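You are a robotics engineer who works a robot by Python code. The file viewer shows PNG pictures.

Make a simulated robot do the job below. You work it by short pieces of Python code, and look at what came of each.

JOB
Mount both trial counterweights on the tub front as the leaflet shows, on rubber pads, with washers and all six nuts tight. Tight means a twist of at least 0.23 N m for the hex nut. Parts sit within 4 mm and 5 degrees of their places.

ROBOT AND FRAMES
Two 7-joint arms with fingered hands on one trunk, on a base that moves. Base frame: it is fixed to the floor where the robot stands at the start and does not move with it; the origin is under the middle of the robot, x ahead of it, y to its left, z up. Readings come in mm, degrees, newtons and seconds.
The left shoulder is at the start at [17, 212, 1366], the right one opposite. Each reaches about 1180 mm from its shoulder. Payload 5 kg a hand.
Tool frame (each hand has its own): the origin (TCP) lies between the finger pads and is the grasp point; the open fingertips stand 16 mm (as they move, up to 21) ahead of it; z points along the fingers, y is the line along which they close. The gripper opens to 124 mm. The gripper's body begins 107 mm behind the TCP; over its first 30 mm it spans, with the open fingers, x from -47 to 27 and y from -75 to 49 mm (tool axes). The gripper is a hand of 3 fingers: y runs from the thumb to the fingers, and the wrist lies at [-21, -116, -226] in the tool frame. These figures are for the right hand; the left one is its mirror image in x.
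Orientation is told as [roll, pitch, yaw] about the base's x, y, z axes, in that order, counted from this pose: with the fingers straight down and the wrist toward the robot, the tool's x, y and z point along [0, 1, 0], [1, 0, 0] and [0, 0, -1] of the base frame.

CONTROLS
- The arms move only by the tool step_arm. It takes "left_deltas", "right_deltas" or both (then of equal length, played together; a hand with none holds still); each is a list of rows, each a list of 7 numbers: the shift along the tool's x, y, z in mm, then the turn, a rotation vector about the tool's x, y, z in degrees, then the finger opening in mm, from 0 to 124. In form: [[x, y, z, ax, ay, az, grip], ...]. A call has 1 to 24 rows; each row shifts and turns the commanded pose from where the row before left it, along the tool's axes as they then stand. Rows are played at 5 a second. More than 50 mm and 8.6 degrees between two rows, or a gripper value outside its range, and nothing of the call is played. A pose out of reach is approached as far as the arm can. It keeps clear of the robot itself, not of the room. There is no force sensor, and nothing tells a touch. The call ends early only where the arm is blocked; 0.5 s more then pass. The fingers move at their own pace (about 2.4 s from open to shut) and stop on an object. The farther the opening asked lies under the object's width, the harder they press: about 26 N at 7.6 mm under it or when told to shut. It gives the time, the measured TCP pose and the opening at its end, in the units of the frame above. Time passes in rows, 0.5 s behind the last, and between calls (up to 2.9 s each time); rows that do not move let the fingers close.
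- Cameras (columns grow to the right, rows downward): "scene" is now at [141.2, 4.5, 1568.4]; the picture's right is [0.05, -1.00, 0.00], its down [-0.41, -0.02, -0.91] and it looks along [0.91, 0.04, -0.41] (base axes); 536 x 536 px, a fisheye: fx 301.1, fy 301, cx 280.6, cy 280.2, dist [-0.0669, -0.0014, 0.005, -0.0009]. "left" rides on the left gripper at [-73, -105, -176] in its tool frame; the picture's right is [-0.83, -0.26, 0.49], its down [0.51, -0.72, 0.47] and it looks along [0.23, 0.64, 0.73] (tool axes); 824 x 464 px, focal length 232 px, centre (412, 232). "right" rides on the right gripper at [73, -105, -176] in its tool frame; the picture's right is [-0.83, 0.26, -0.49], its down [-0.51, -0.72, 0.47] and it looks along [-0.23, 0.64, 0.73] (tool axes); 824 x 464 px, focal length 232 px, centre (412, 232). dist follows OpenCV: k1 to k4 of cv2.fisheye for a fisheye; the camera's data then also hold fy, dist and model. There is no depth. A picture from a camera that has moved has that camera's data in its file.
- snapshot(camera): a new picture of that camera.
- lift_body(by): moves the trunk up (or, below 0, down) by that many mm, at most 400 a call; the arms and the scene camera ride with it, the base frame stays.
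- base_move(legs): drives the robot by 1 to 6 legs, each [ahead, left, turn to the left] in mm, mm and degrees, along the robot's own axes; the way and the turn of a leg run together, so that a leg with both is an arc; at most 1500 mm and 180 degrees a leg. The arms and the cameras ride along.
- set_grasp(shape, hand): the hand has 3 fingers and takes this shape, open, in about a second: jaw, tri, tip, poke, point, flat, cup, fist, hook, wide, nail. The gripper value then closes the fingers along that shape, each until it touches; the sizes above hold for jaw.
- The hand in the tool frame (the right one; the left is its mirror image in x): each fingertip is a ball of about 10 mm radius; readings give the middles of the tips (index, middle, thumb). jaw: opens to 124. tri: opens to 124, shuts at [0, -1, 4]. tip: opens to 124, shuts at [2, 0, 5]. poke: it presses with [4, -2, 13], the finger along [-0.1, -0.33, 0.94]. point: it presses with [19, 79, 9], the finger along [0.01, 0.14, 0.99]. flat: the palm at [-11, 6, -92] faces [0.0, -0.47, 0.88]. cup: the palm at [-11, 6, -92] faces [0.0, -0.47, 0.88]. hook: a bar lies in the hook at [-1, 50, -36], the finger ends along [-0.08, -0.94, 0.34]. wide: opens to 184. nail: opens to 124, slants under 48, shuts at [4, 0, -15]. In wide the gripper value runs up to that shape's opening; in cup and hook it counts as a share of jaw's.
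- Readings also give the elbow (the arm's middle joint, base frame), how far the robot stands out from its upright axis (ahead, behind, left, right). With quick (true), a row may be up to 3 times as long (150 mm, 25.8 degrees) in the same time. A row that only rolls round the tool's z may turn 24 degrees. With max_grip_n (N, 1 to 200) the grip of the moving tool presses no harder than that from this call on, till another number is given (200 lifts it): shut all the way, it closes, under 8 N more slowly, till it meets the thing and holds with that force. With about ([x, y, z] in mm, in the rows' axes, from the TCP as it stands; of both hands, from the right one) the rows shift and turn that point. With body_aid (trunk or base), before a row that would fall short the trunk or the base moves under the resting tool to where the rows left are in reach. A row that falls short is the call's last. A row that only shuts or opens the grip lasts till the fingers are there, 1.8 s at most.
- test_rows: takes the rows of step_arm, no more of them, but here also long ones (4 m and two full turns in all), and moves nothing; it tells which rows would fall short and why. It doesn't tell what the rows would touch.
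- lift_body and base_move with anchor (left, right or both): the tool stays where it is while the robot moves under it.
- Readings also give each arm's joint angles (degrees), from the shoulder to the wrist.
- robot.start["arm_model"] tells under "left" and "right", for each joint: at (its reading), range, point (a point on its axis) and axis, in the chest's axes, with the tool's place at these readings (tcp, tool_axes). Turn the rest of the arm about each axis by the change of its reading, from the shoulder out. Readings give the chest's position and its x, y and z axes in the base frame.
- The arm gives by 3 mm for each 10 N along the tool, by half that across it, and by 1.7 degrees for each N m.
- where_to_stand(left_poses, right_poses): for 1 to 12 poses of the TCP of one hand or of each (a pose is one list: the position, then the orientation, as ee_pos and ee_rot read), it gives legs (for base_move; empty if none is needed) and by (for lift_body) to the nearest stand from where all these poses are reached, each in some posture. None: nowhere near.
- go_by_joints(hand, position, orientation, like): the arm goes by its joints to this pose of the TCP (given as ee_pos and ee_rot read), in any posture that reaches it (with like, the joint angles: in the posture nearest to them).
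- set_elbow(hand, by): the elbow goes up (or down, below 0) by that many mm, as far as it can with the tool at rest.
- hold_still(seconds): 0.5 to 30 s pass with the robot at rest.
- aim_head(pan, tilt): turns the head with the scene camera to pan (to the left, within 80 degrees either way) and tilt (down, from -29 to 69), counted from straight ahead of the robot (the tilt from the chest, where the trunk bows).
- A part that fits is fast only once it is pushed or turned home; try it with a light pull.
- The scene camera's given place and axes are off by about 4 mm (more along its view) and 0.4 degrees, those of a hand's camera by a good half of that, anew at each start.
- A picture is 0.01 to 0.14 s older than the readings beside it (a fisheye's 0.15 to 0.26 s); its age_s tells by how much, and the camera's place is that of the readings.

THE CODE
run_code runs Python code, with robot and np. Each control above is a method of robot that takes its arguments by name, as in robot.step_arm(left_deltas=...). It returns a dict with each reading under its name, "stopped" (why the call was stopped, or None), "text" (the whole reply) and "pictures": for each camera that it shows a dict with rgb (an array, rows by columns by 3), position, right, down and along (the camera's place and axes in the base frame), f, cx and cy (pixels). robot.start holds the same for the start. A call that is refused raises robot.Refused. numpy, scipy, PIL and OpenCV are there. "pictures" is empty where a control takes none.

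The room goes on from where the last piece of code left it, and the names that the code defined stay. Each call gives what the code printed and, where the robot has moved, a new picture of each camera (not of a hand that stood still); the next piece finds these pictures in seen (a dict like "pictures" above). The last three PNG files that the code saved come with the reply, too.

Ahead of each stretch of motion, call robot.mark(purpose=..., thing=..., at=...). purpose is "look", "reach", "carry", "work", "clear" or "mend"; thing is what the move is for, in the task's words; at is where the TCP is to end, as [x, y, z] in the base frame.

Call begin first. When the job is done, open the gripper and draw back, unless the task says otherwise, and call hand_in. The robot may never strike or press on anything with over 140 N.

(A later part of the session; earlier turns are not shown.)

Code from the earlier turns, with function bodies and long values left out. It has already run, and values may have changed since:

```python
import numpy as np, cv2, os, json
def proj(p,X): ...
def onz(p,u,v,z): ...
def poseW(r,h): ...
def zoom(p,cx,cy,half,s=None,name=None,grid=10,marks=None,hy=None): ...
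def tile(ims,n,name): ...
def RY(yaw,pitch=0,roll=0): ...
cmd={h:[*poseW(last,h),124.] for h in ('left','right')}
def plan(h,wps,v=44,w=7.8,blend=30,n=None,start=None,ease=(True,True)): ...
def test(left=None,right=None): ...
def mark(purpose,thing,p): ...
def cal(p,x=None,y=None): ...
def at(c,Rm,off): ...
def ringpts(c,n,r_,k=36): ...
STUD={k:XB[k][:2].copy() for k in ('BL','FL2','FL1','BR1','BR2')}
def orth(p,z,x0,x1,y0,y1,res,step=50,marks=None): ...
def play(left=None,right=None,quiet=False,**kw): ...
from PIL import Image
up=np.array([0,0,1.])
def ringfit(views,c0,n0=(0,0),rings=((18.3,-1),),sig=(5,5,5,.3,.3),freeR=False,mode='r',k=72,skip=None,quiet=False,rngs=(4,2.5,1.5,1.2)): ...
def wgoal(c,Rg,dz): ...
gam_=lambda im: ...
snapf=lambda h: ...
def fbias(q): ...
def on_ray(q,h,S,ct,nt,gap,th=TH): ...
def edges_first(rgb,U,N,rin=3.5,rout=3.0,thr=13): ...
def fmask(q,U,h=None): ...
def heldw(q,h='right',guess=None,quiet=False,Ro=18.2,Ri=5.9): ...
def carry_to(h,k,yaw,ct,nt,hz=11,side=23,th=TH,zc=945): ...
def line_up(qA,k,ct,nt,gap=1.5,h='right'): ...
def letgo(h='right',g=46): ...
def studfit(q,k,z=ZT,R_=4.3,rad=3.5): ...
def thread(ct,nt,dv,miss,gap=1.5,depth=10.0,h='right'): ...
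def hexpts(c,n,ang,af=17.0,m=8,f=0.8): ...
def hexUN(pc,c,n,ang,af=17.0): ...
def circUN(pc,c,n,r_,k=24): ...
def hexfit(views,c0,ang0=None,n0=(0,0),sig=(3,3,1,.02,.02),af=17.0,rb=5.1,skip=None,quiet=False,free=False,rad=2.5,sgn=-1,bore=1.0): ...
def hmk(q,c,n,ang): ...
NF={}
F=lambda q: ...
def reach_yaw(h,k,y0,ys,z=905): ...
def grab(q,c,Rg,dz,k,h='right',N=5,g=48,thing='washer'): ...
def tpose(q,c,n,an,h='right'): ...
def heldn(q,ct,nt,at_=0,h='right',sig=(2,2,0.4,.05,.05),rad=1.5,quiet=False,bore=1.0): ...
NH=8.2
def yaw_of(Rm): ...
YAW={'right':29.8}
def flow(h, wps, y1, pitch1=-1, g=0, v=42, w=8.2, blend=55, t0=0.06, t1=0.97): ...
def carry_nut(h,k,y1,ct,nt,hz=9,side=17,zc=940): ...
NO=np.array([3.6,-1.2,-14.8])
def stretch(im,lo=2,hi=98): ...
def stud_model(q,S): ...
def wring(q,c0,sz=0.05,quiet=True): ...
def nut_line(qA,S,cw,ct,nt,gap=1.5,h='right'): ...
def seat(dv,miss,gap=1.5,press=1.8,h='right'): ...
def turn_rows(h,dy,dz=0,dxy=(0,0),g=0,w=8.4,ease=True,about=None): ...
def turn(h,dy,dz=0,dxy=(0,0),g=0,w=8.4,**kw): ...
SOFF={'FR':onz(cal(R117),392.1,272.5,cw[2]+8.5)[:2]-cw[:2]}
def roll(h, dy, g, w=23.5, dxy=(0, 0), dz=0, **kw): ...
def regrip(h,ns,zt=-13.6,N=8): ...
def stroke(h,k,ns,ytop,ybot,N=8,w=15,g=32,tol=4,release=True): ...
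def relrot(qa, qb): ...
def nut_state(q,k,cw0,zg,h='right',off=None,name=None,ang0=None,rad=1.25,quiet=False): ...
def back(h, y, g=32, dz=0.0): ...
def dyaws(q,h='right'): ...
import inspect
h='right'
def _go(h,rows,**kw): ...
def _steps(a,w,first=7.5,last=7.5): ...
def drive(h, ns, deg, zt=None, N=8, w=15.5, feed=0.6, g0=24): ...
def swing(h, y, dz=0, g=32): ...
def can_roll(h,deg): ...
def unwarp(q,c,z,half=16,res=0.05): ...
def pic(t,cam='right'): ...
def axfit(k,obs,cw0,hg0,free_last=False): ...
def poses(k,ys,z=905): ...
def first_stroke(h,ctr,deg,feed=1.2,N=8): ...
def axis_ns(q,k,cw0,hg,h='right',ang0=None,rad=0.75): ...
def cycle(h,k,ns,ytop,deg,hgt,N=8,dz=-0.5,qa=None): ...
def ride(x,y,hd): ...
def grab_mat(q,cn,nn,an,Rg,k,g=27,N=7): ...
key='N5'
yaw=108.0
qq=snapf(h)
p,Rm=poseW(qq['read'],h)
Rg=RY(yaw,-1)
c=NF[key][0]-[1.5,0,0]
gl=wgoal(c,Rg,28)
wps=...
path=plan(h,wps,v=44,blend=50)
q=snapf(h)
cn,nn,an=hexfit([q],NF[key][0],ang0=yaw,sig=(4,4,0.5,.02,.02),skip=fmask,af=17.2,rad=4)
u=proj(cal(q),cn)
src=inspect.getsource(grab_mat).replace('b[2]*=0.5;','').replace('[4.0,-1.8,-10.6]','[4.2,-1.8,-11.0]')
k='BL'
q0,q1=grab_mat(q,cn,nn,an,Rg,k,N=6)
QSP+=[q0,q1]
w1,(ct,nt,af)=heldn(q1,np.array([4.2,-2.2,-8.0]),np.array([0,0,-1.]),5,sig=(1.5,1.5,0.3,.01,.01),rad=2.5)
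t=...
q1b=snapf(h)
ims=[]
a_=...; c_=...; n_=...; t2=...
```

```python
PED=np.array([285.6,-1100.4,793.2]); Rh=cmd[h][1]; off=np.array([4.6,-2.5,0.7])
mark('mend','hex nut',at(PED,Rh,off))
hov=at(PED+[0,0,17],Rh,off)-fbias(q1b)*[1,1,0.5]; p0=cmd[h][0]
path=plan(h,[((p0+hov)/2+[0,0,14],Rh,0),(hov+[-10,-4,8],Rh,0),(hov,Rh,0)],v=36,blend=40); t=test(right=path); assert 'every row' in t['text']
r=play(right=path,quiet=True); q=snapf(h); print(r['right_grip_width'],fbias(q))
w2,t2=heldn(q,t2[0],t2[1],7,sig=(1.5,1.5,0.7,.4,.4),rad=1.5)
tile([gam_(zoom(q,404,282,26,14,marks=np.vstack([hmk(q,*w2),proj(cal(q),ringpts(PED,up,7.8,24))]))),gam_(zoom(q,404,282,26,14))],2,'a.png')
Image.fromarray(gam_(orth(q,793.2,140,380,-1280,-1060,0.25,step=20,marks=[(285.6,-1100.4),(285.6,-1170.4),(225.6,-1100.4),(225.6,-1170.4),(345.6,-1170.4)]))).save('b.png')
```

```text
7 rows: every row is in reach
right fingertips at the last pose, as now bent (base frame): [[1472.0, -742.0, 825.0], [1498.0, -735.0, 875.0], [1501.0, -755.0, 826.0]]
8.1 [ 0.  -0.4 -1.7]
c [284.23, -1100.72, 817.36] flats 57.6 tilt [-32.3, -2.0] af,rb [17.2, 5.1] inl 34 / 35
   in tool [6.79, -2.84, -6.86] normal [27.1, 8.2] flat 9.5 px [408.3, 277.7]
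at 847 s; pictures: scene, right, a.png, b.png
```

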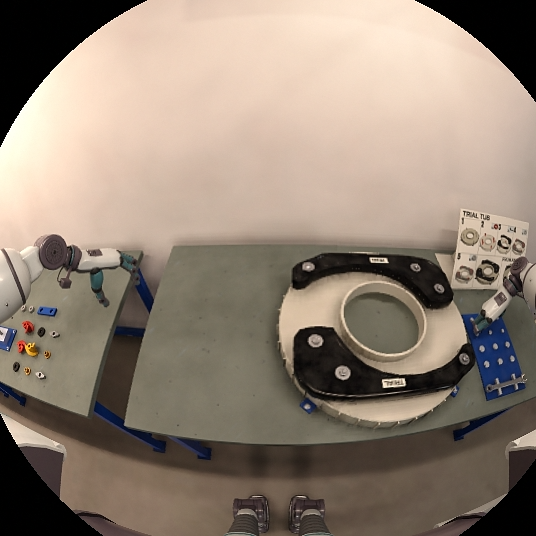

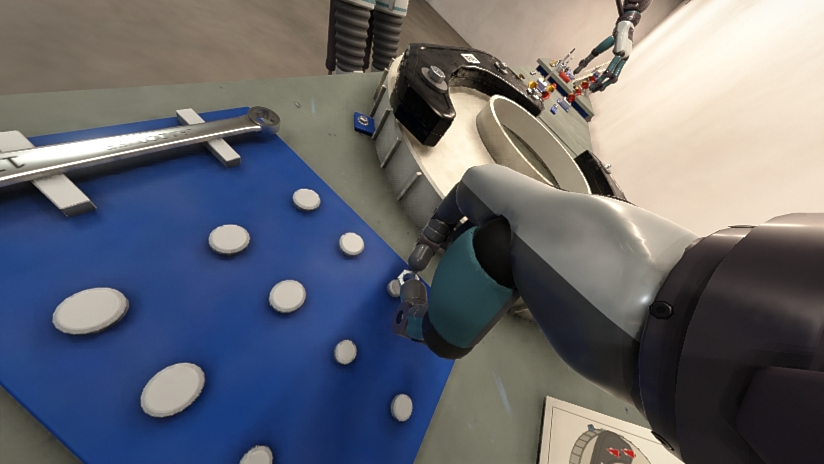

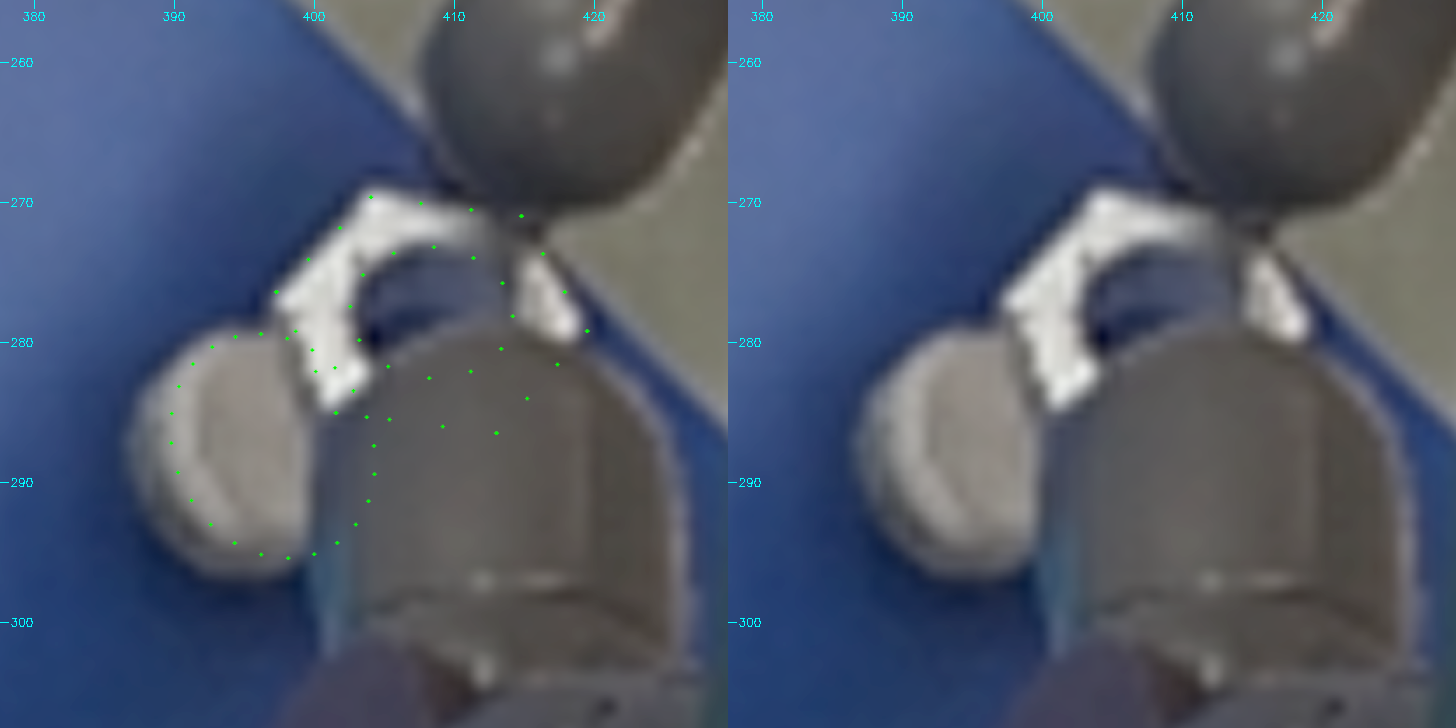

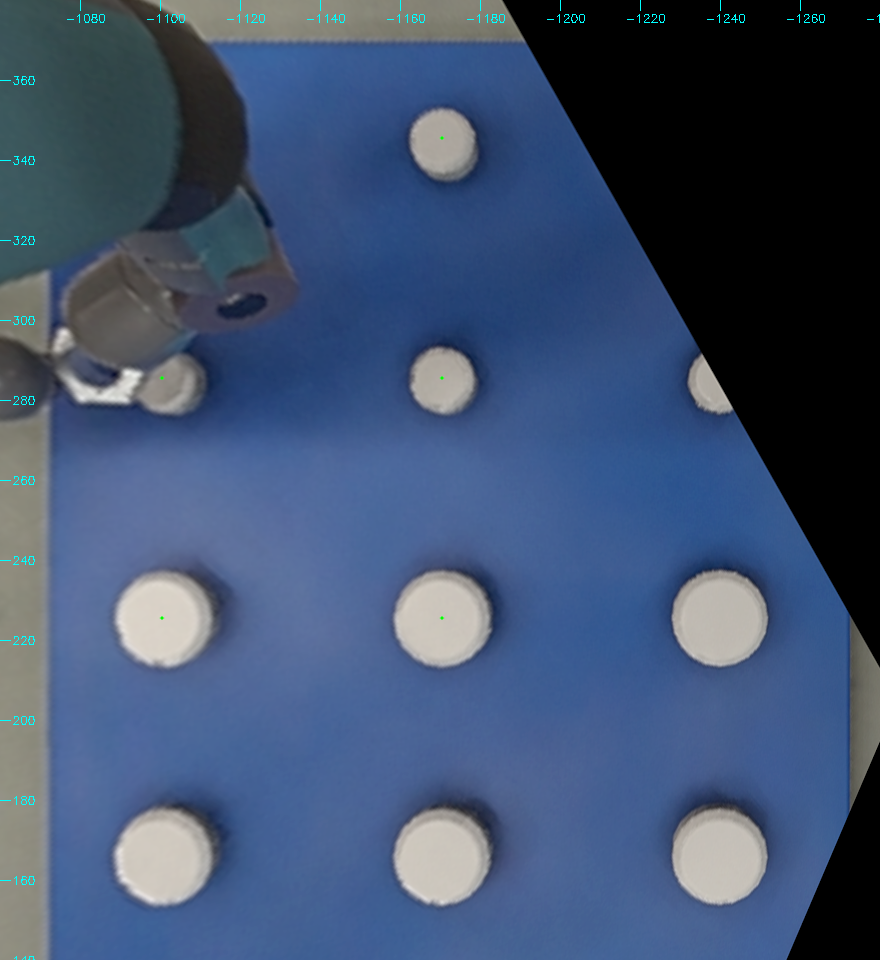

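```python
PED=np.array([284.8,-1100.9,793.2]); gl=at(PED,Rh,[4.8,-2.5,0.4])-fbias(q); p0=cmd[h][0].copy(); print(gl-p0)
rows=[[gl+[0,0,z],Rh,0] for z in (11,6.5,4,2,0.7,0)]
r=play(right=rows,quiet=True); qp=snapf(h); print(r['right_grip_width'],fbias(qp))
w3,t3=heldn(qp,np.array([5,-2.5,-7.5]),np.array([0.1,0,-1.]),7,sig=(2,2,0.7,.3,.3),rad=2.5); c_,n_,a_=w3
tile([gam_(zoom(qp,408,278,20,16,marks=np.vstack([hmk(qp,*w3),proj(cal(qp),hexpts(c_-n_*NH,n_,a_,m=1,f=1)[0])]))),gam_(zoom(qp,408,278,20,16))],2,'a.png')
```

```text
[ -1.2  -1.3 -16.9]
8.1 [ 0.6  1.2 -1.6]
c [283.68, -1100.46, 801.08] flats 52.1 tilt [1.5, -1.1] af,rb [17.2, 5.1] inl 24 / 27
   in tool [6.7, -2.92, -7.39] normal [-1.3, -0.3] flat 4.1 px [408.7, 277.7]
at 848 s; pictures: scene, right, a.png
```

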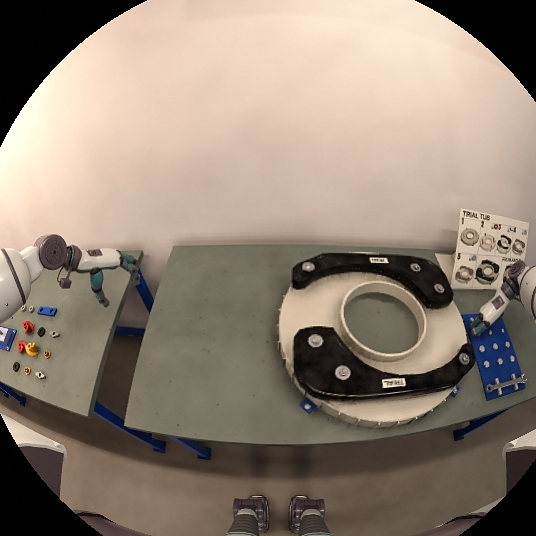

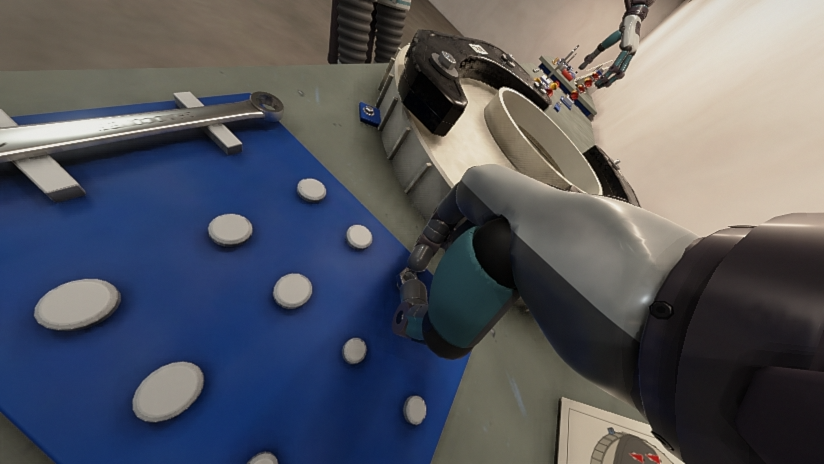

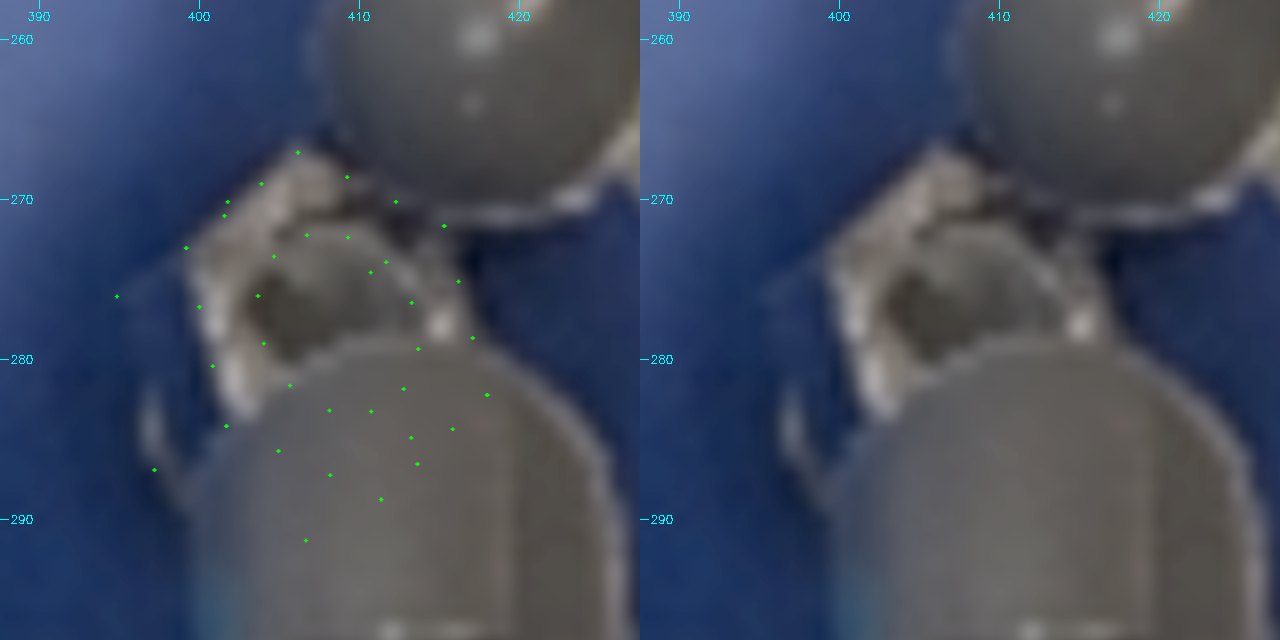

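```python
p0=cmd[h][0].copy(); p1=p0+Rh@(t3[0]-[3.3,-1.6,-14.2])
r=play(right=[[p0,Rh,28],[(p0+p1)/2,Rh,28],[p1,Rh,28]],quiet=True,max_grip_n=6); q0=snapf(h)
w0,t0=heldn(q0,*tpose(q0,w3[0],up,w3[2]),sig=(2,2,0.4,.01,.01),rad=2.5)
assert np.abs(t0[0]-[3.3,-1.6,-14.2]).max()<2.2
r=play(right=[[p1,Rh,0]],quiet=True); print('shut',r['right_grip_width'])
mark('carry','hex nut',at([*STUD[k],900],Rh,NO))
r=play(right=[[p1+[0,0,z],Rh,0] for z in (4,12,20,28)],quiet=True); print('lifted',r['right_grip_width']); q1=snapf(h)
w1,(ct,nt,af)=heldn(q1,np.array([3.5,-1.9,-13.8]),np.array([0,0,-1.]),3,sig=(1.5,1.5,0.3,.01,.01),rad=2.5); c_,n_,a_=w1
tile([gam_(zoom(q0,410,276,22,14)),gam_(zoom(q1,410,276,22,14,marks=np.vstack([hmk(q1,*w1),proj(cal(q1),hexpts(c_-n_*NH,n_,a_,m=1,f=1)[0])]))),gam_(zoom(q1,410,276,22,14))],3,'a.png')
```

```text
c [282.65, -1099.88, 801.13] flats 55.5 tilt [-0.1, -0.1] af,rb [17.2, 5.1] inl 64 / 68
   in tool [3.18, 0.62, -14.52] normal [-0.1, 1.1] flat 7.4 px [417.2, 273.4]
Traceback (most recent call last):
  File "code238", line 4, in <module>
    assert np.abs(t0[0]-[3.3,-1.6,-14.2]).max()<2.2
           ^^^^^^^^^^^^^^^^^^^^^^^^^^^^^^^^^^^^^^^^
AssertionError
at 850 s; pictures: scene, right
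```

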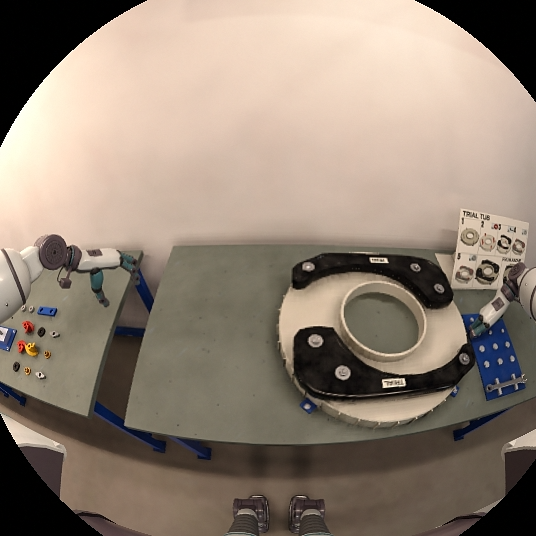

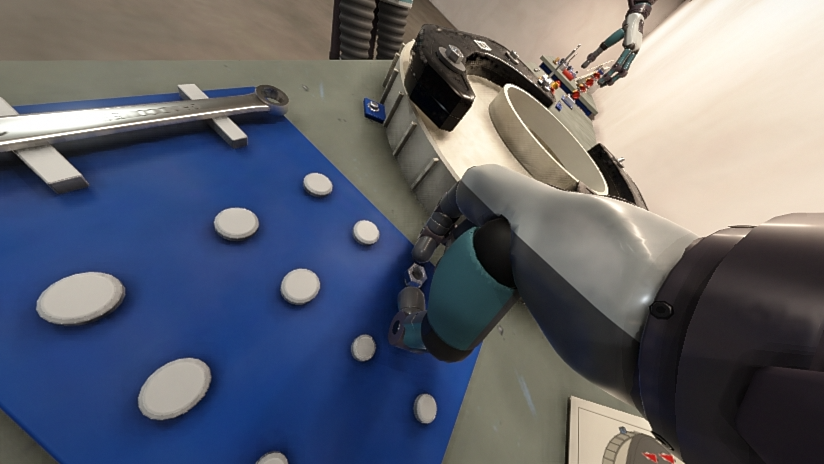

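```python
p1=p1+Rh@np.array([0,1.2,0])
r=play(right=[[p1,Rh,24],[p1,Rh,0]],quiet=True); print('shut',r['right_grip_width'])
assert r['right_grip_width']<13.5
mark('carry','hex nut',at([*STUD[k],900],Rh,NO))
r=play(right=[[p1+[0,0,z],Rh,0] for z in (4,12,20,28)],quiet=True); print('lifted',r['right_grip_width']); q1=snapf(h)
w1,(ct,nt,af)=heldn(q1,np.array([3.5,-1.9,-14.2]),np.array([0,0,-1.]),3,sig=(1.5,1.5,0.3,.01,.01),rad=2.5); c_,n_,a_=w1
tile([gam_(zoom(q0,410,276,22,14)),gam_(zoom(q1,410,276,22,14,marks=np.vstack([hmk(q1,*w1),proj(cal(q1),hexpts(c_-n_*NH,n_,a_,m=1,f=1)[0])]))),gam_(zoom(q1,410,276,22,14))],3,'a.png')
```

```text
shut 11.4
lifted 11.1
c [282.31, -1099.88, 828.37] flats 4.8 tilt [0.2, -1.1] af,rb [17.2, 5.1] inl 17 / 24
   in tool [2.35, -1.0, -14.22] normal [-0.0, 0.0] flat 16.7 px [417.3, 275.5]
at 853 s; pictures: scene, right, a.png
```

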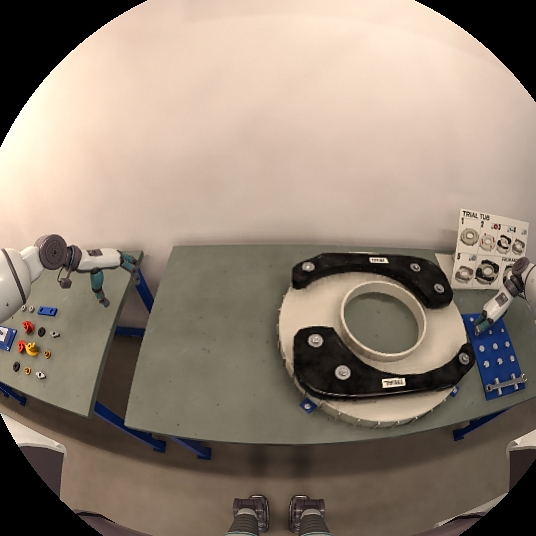

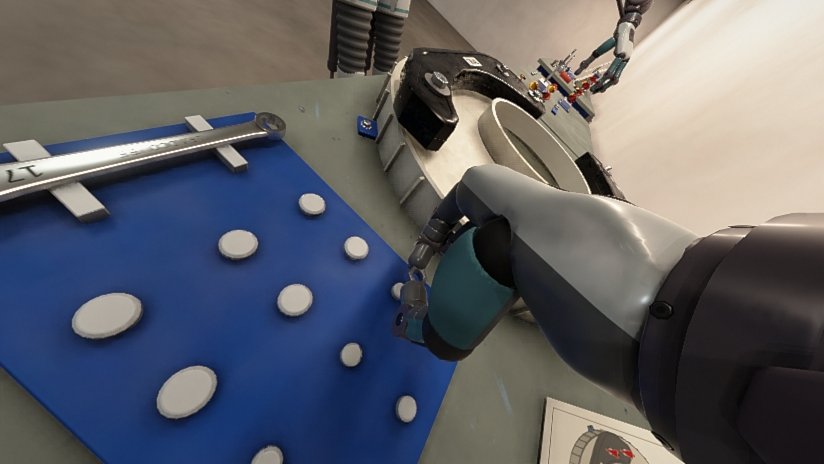

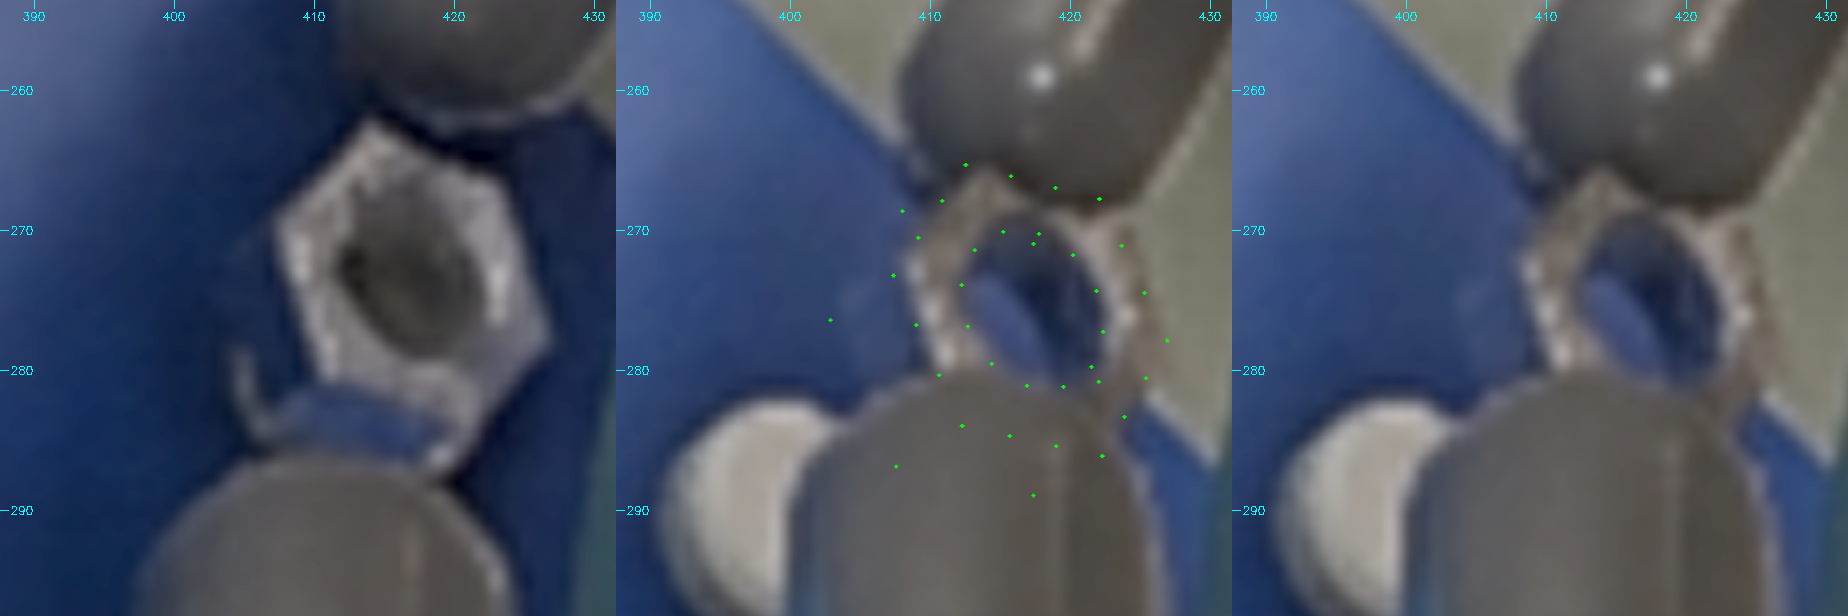

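```python
ct=np.array([2.4,-1.2,-14.5]); nt=np.array([0,0,-1.]); ytop=195
qA=carry_nut(h,k,ytop,ct,nt)
cw=ringfit([qA],[*STUD[k],891.8],rings=((18.2,-1),),sig=(4,4,1,.01,.01),skip=fmask,rngs=(6,4,2.5,1.5,1.2))[0]
wA,tA=heldn(qA,ct,nt,5,sig=(1,1,0.2,.02,.02))
uS=proj(cal(qA),cw+[0,0,9.0]); print(uS); c_,n_,a_=wA
tile([gam_(zoom(qA,uS[0],uS[1],16,24,marks=proj(cal(qA),ringpts(cw+[0,0,9.0],up,4.3,16)))),gam_(zoom(qA,414,276,16,24,marks=np.vstack([hmk(qA,*wA),proj(cal(qA),hexpts(c_-n_*NH,n_,a_,m=1,f=1)[0])])))],2,'a.png')
Image.fromarray(gam_(zoom(qA,398,278,30,14))).save('b.png')
```

```text
19 rows: every row is in reach
right fingertips at the last pose, as now bent (base frame): [[1234.0, -173.0, 917.0], [1228.0, -150.0, 975.0], [1249.0, -144.0, 921.0]]
t 857.3 g 11.0 bias [-2.2 -1.9 -1.9] [87.7, 5.1, -100.0, 37.4, 102.7, -108.3, -161.4] [ 215.4 -647.1 1255.9]
c [488.6, -509.78, 891.92] tilt 0.0 toward -163 R [18.2] inl 54 / 54 med 0.06
c [483.76, -494.32, 916.12] flats 19.5 tilt [-0.3, -0.1] af,rb [17.2, 5.1] inl 25 / 25
   in tool [2.62, -1.34, -14.49] normal [-0.2, 0.2] flat 4.4 px [417.1, 275.6]
[393.2 273.4]
at 857 s; pictures: scene, right, a.png, b.png
```

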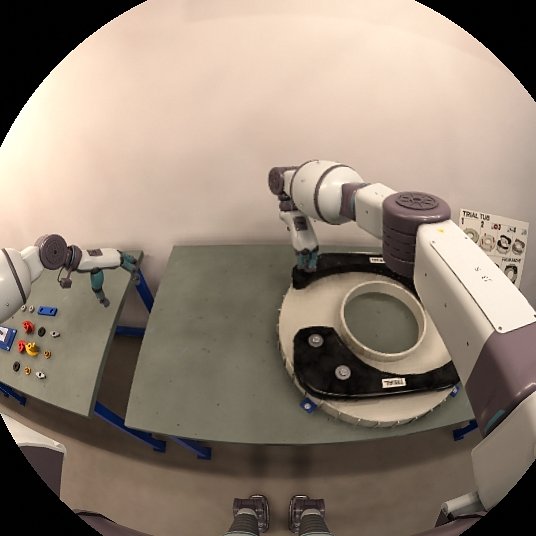

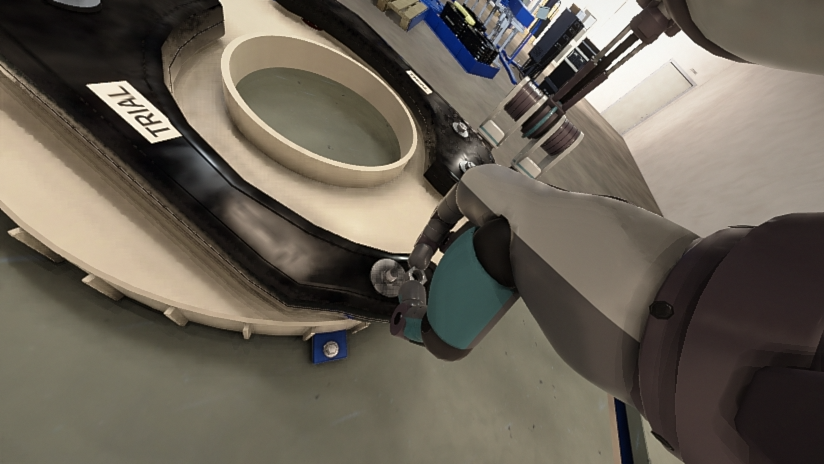

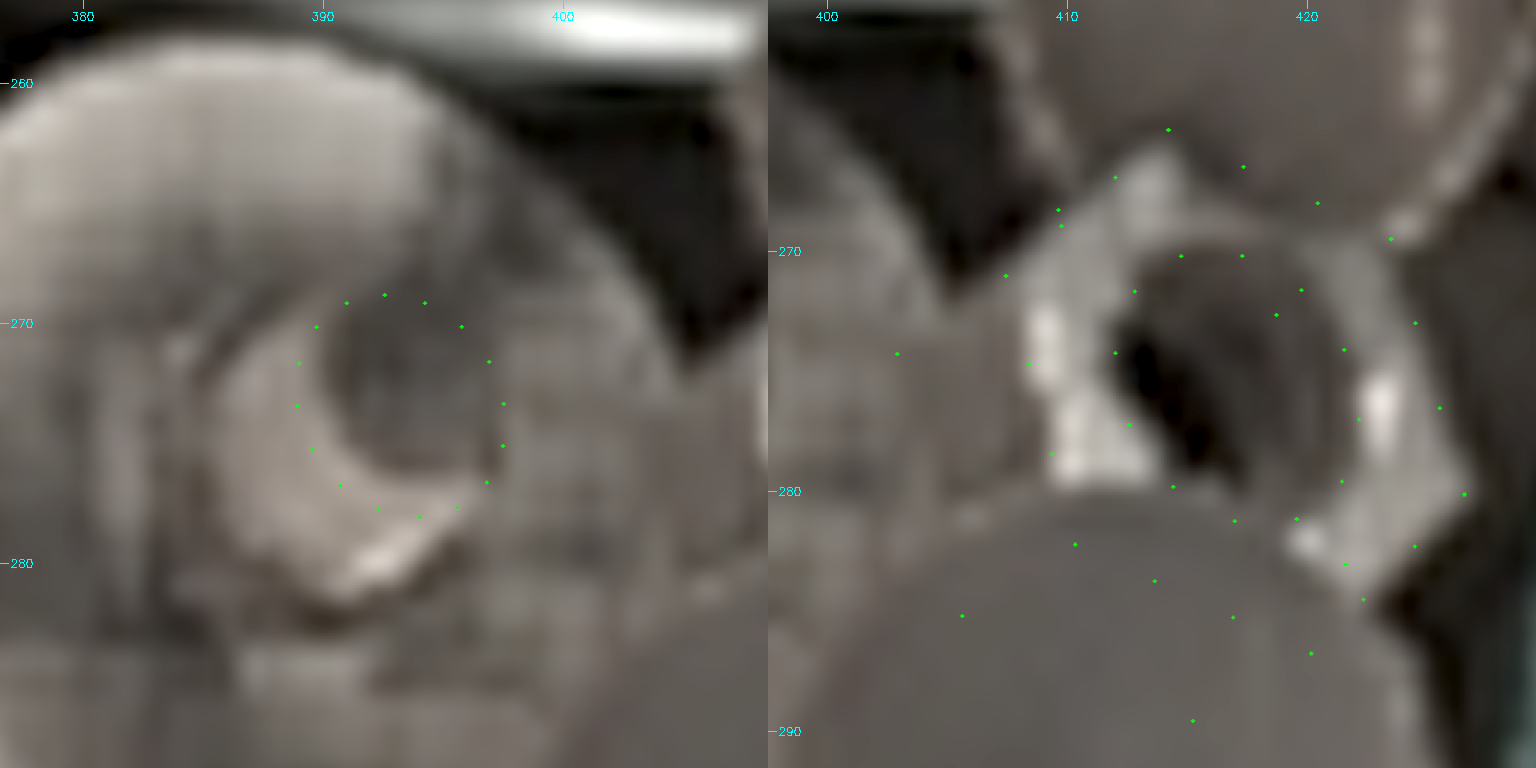

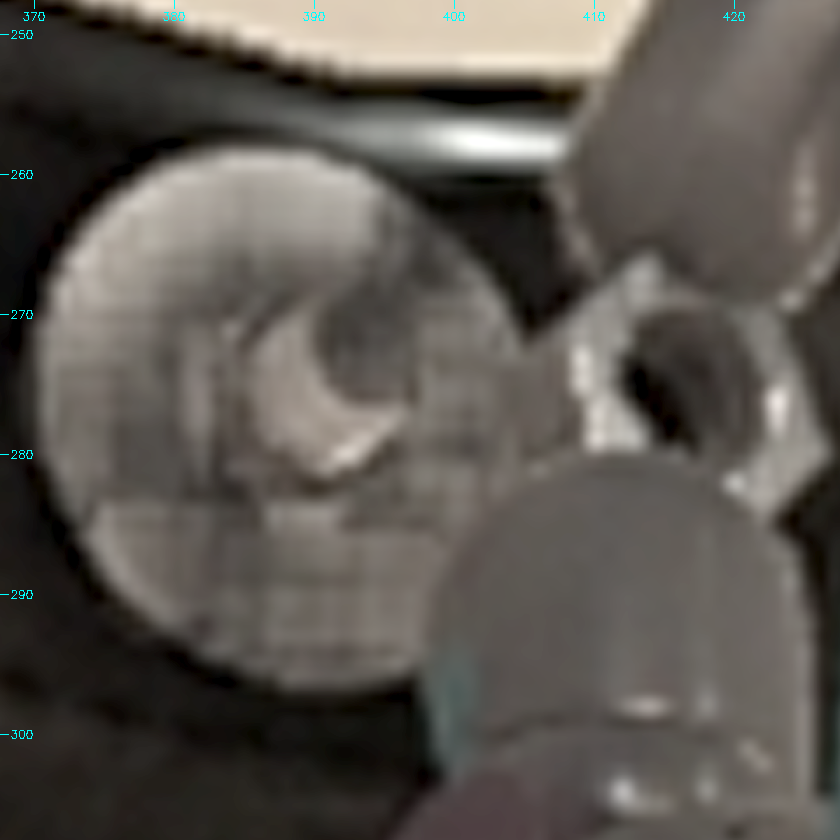

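```python
ct,nt=tA[0],tA[1]
S=onz(cal(qA),393.9,272.3,cw[2]+9.2); SOFF[k]=S[:2]-cw[:2]; print(SOFF[k])
dv,miss,qB,cwB,SB=nut_line(qA,S,cw,ct,nt,gap=2.5)
wB,tB=heldn(qB,ct,nt,4,sig=(1.5,1.5,0.3,.02,.02),rad=1.5); print(qB['read']['right_grip_width'],dv)
```

```text
[-1.2 -0.1]
c [489.45, -510.28, 893.65] tilt 0.0 toward -164 R [18.2] inl 27 / 27 med 0.08
miss [-0.7 -0.2  0. ] bias [-0.6 -2.2 -0.1]
c [490.66, -510.77, 913.56] flats 20.9 tilt [-0.5, 0.1] af,rb [17.2, 5.1] inl 21 / 23
   in tool [2.58, -1.35, -14.49] normal [-0.3, 0.2] flat 5.9 px [417.1, 275.7]
11.0 [ 0.7 -0.2  1. ]
at 859 s; pictures: scene, right, a.png
```

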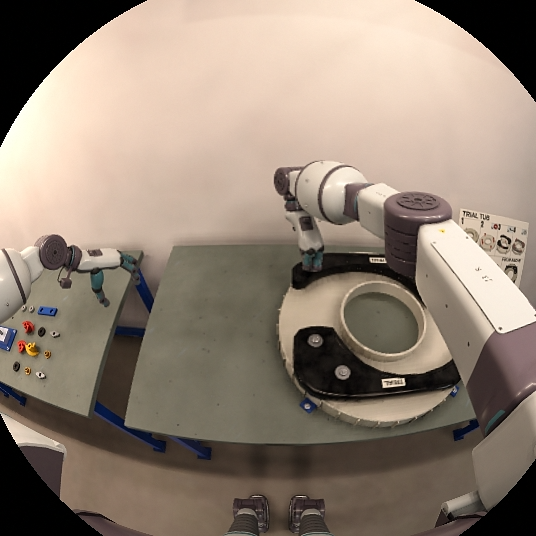

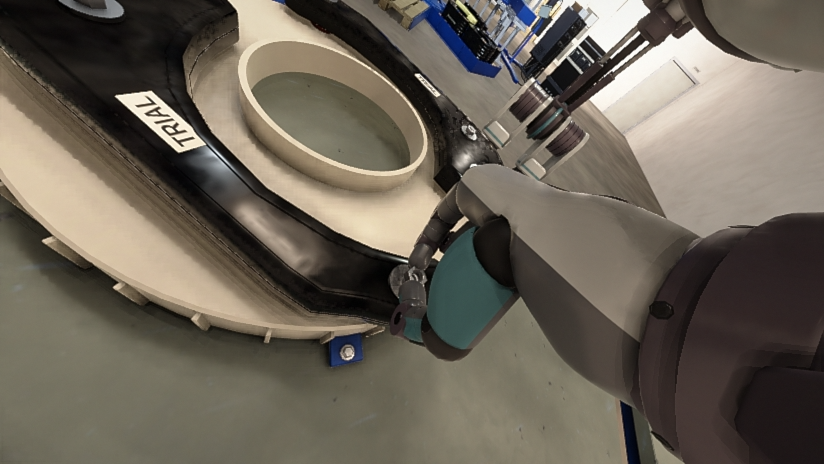

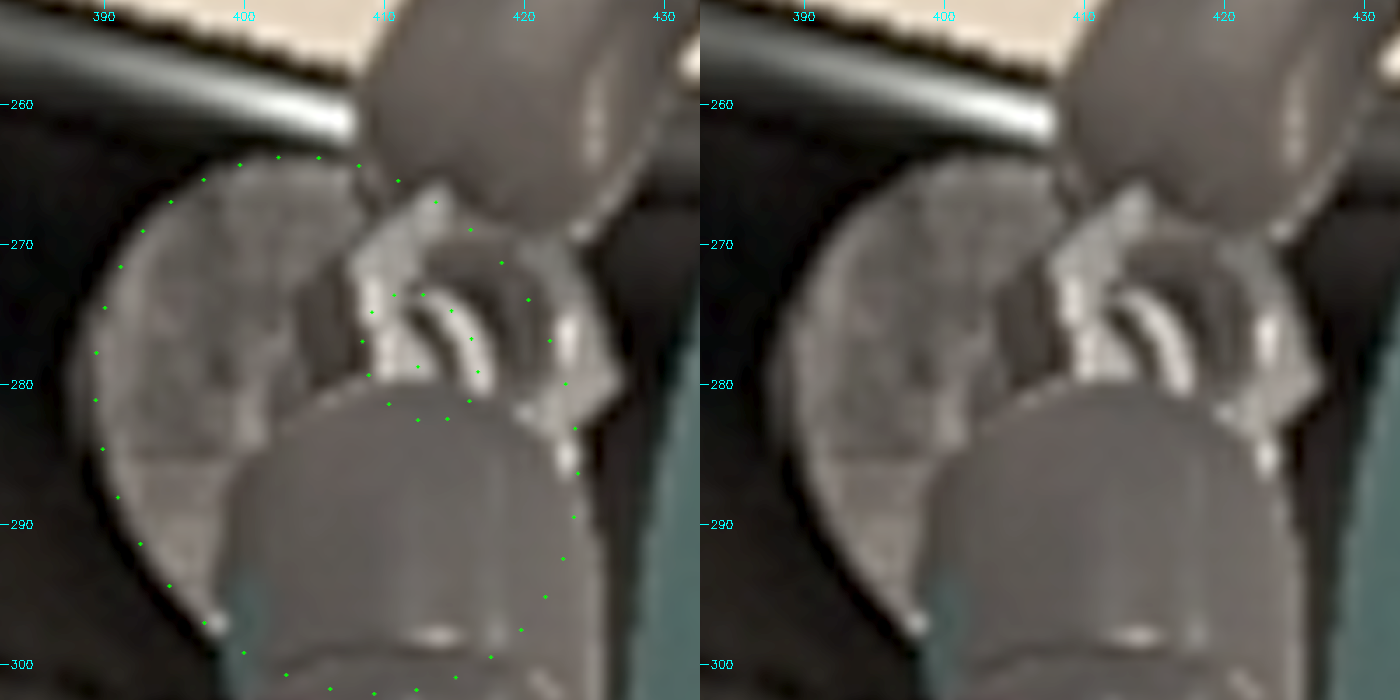

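```python
qS=seat(dv,miss*0.8,gap=2.5,press=3.3)
ns=nut_state(qS,k,cwB-[0.5,-0.1,0.8],13.3,ang0=YAW[h]+5); print(qS['read']['right_grip_width'],fbias(qS),fbias(qS)-fbias(qB))
wS,tS=heldn(qS,ct,nt,4,sig=(1.5,1.5,0.3,.05,.05),rad=1.5)
tile([ns['im'],gam_(zoom(qS,410,276,22,14))],2,'a.png'); print(can_roll(h,-305))
```

```text
nut top over washer 15.25 side 0.26 flats 22.5 in tool [3.0, -1.6, -15.4] rel 7.5 score 0.7
10.9 [-1.1 -2.1 -0.4] [-0.5  0.1 -0.3]
c [487.57, -510.34, 907.16] flats 18.3 tilt [-0.4, -0.4] af,rb [17.2, 5.1] inl 24 / 24
   in tool [2.69, -1.17, -14.5] normal [0.0, 0.4] flat 3.3 px [417.1, 275.4]
every row is in reach
at 860 s; pictures: scene, right, a.png
```

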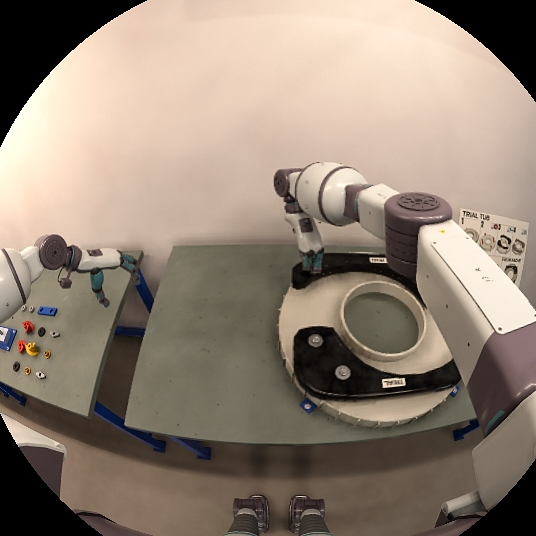

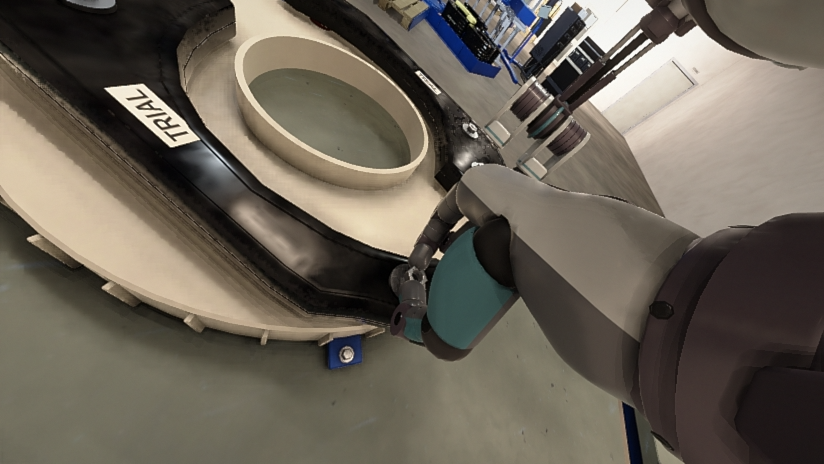

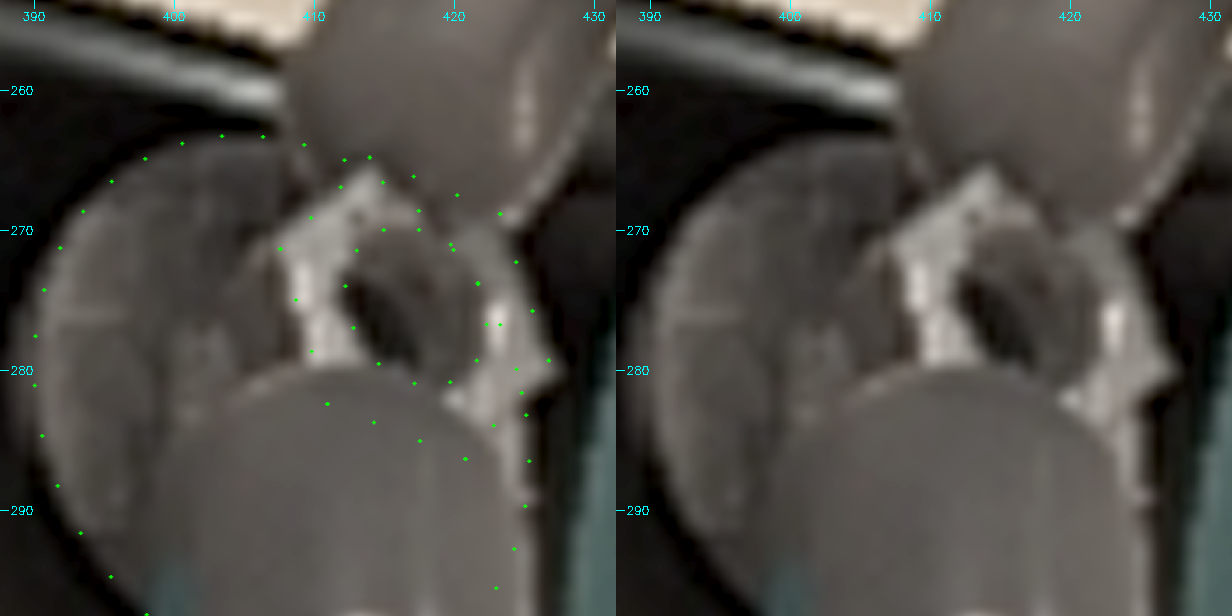

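```python
mark('work','hex nut',cmd[h][0]-[0,0,7])
qc=first_stroke(h,[2.7,-1.6],300,feed=2.8)
n2=nut_state(qc,k,ns['cw'],12.2,ang0=YAW[h]+5)
tile([gam_(zoom(qc,410,276,22,14)),n2['im']],2,'a.png')
```

```text
t 864.9 yaw -105.0 g 9.6 [[5.7, 13.5, -13.0], [2.7, -18.1, -16.9]] bias [-1.3 -1.5  0.4] dyaw (np.float64(-0.06), np.float64(-0.02))
nut top over washer 12.28 side 0.47 flats 25.0 in tool [2.8, -1.8, -14.4] rel 10.1 score 0.73
at 865 s; pictures: scene, right, a.png
```

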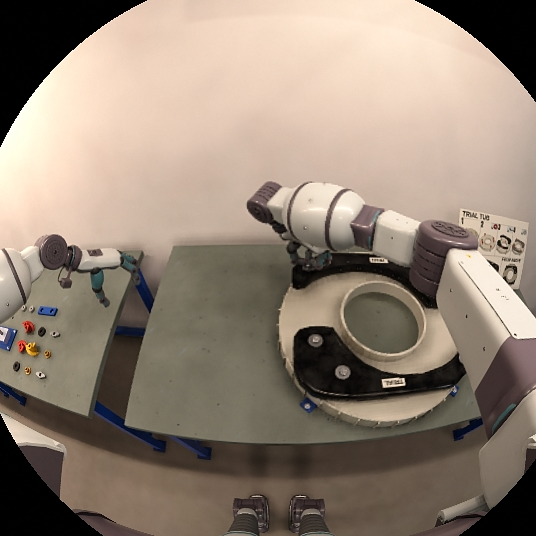

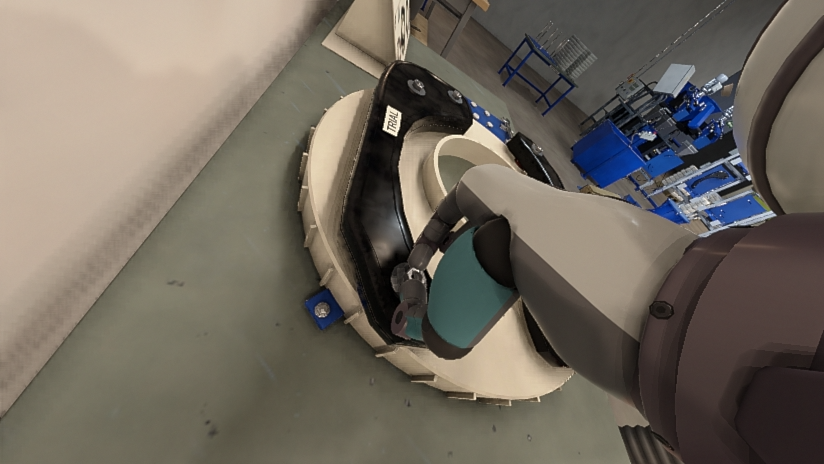

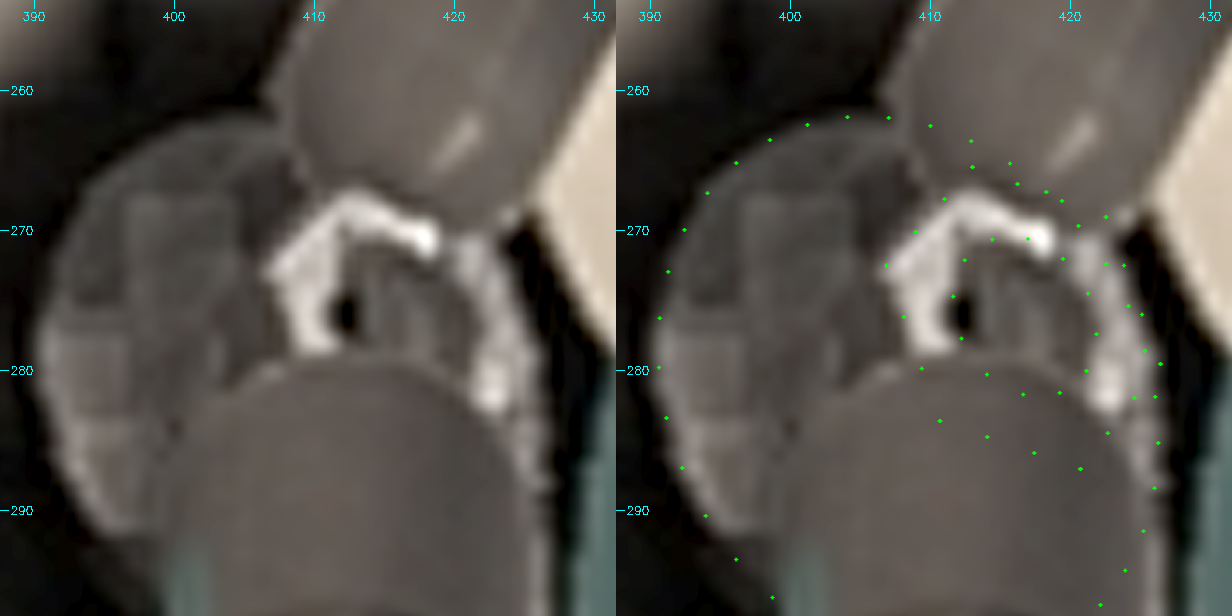

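```python
for hg,dz in ((12.1,0.3),(10.85,-0.7),(9.6,-0.6)):
    if n2 is not None: n1,n2=cycle(h,k,n2,ytop,300,hg,dz=dz)
```

```text
t 870.4 yaw 195.0 g 32.5 [[4.4, 26.7, -15.1], [2.9, -26.8, -16.5]] bias [-1.4 -0.5  0.7] dyaw (np.float64(-0.03), np.float64(0.04))
nut top over washer 11.4 side 0.53 flats 23.5 in tool [6.3, -0.1, -13.0] rel 8.5 score 0.59
shift [1.5 1.7 0.1]
t 876.6 yaw -105.0 g 10.1 [[6.1, 12.5, -13.8], [1.9, -18.9, -17.1]] bias [-2.3 -1.2  2. ] dyaw (np.float64(0.05), np.float64(0.02))
t 882.4 yaw 195.0 g 32.3 [[4.5, 25.7, -14.3], [2.2, -27.1, -16.9]] bias [-1.7 -1.5 -0.1] dyaw (np.float64(0.08), np.float64(0.04))
nut top over washer 10.85 side 0.0 flats 21.0 in tool [2.7, -2.3, -14.3] rel 5.9 score 0.6
shift [-1.6 -0.2 -0.5]
t 888.7 yaw -105.0 g 10.6 [[5.7, 13.1, -14.4], [3.6, -18.0, -17.4]] bias [-1.5 -2.1  2.6] dyaw (np.float64(-0.29), np.float64(-0.37))
t 894.4 yaw 195.0 g 32.6 [[4.6, 25.9, -14.5], [2.7, -27.9, -16.3]] bias [-1.2 -0.8 -2.4] dyaw (np.float64(-0.03), np.float64(-0.02))
nut top over washer 9.01 side 0.23 flats 21.0 in tool [5.1, -2.9, -15.0] rel 6.0 score 0.59
shift [ 0.6 -1.  -1.8]
t 901.2 yaw -105.0 g 9.5 [[5.7, 13.0, -13.8], [1.9, -17.9, -16.0]] bias [-2.2 -2.2  1.4] dyaw (np.float64(-0.03), np.float64(-0.05))
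at 901 s; pictures: scene, a.png
```

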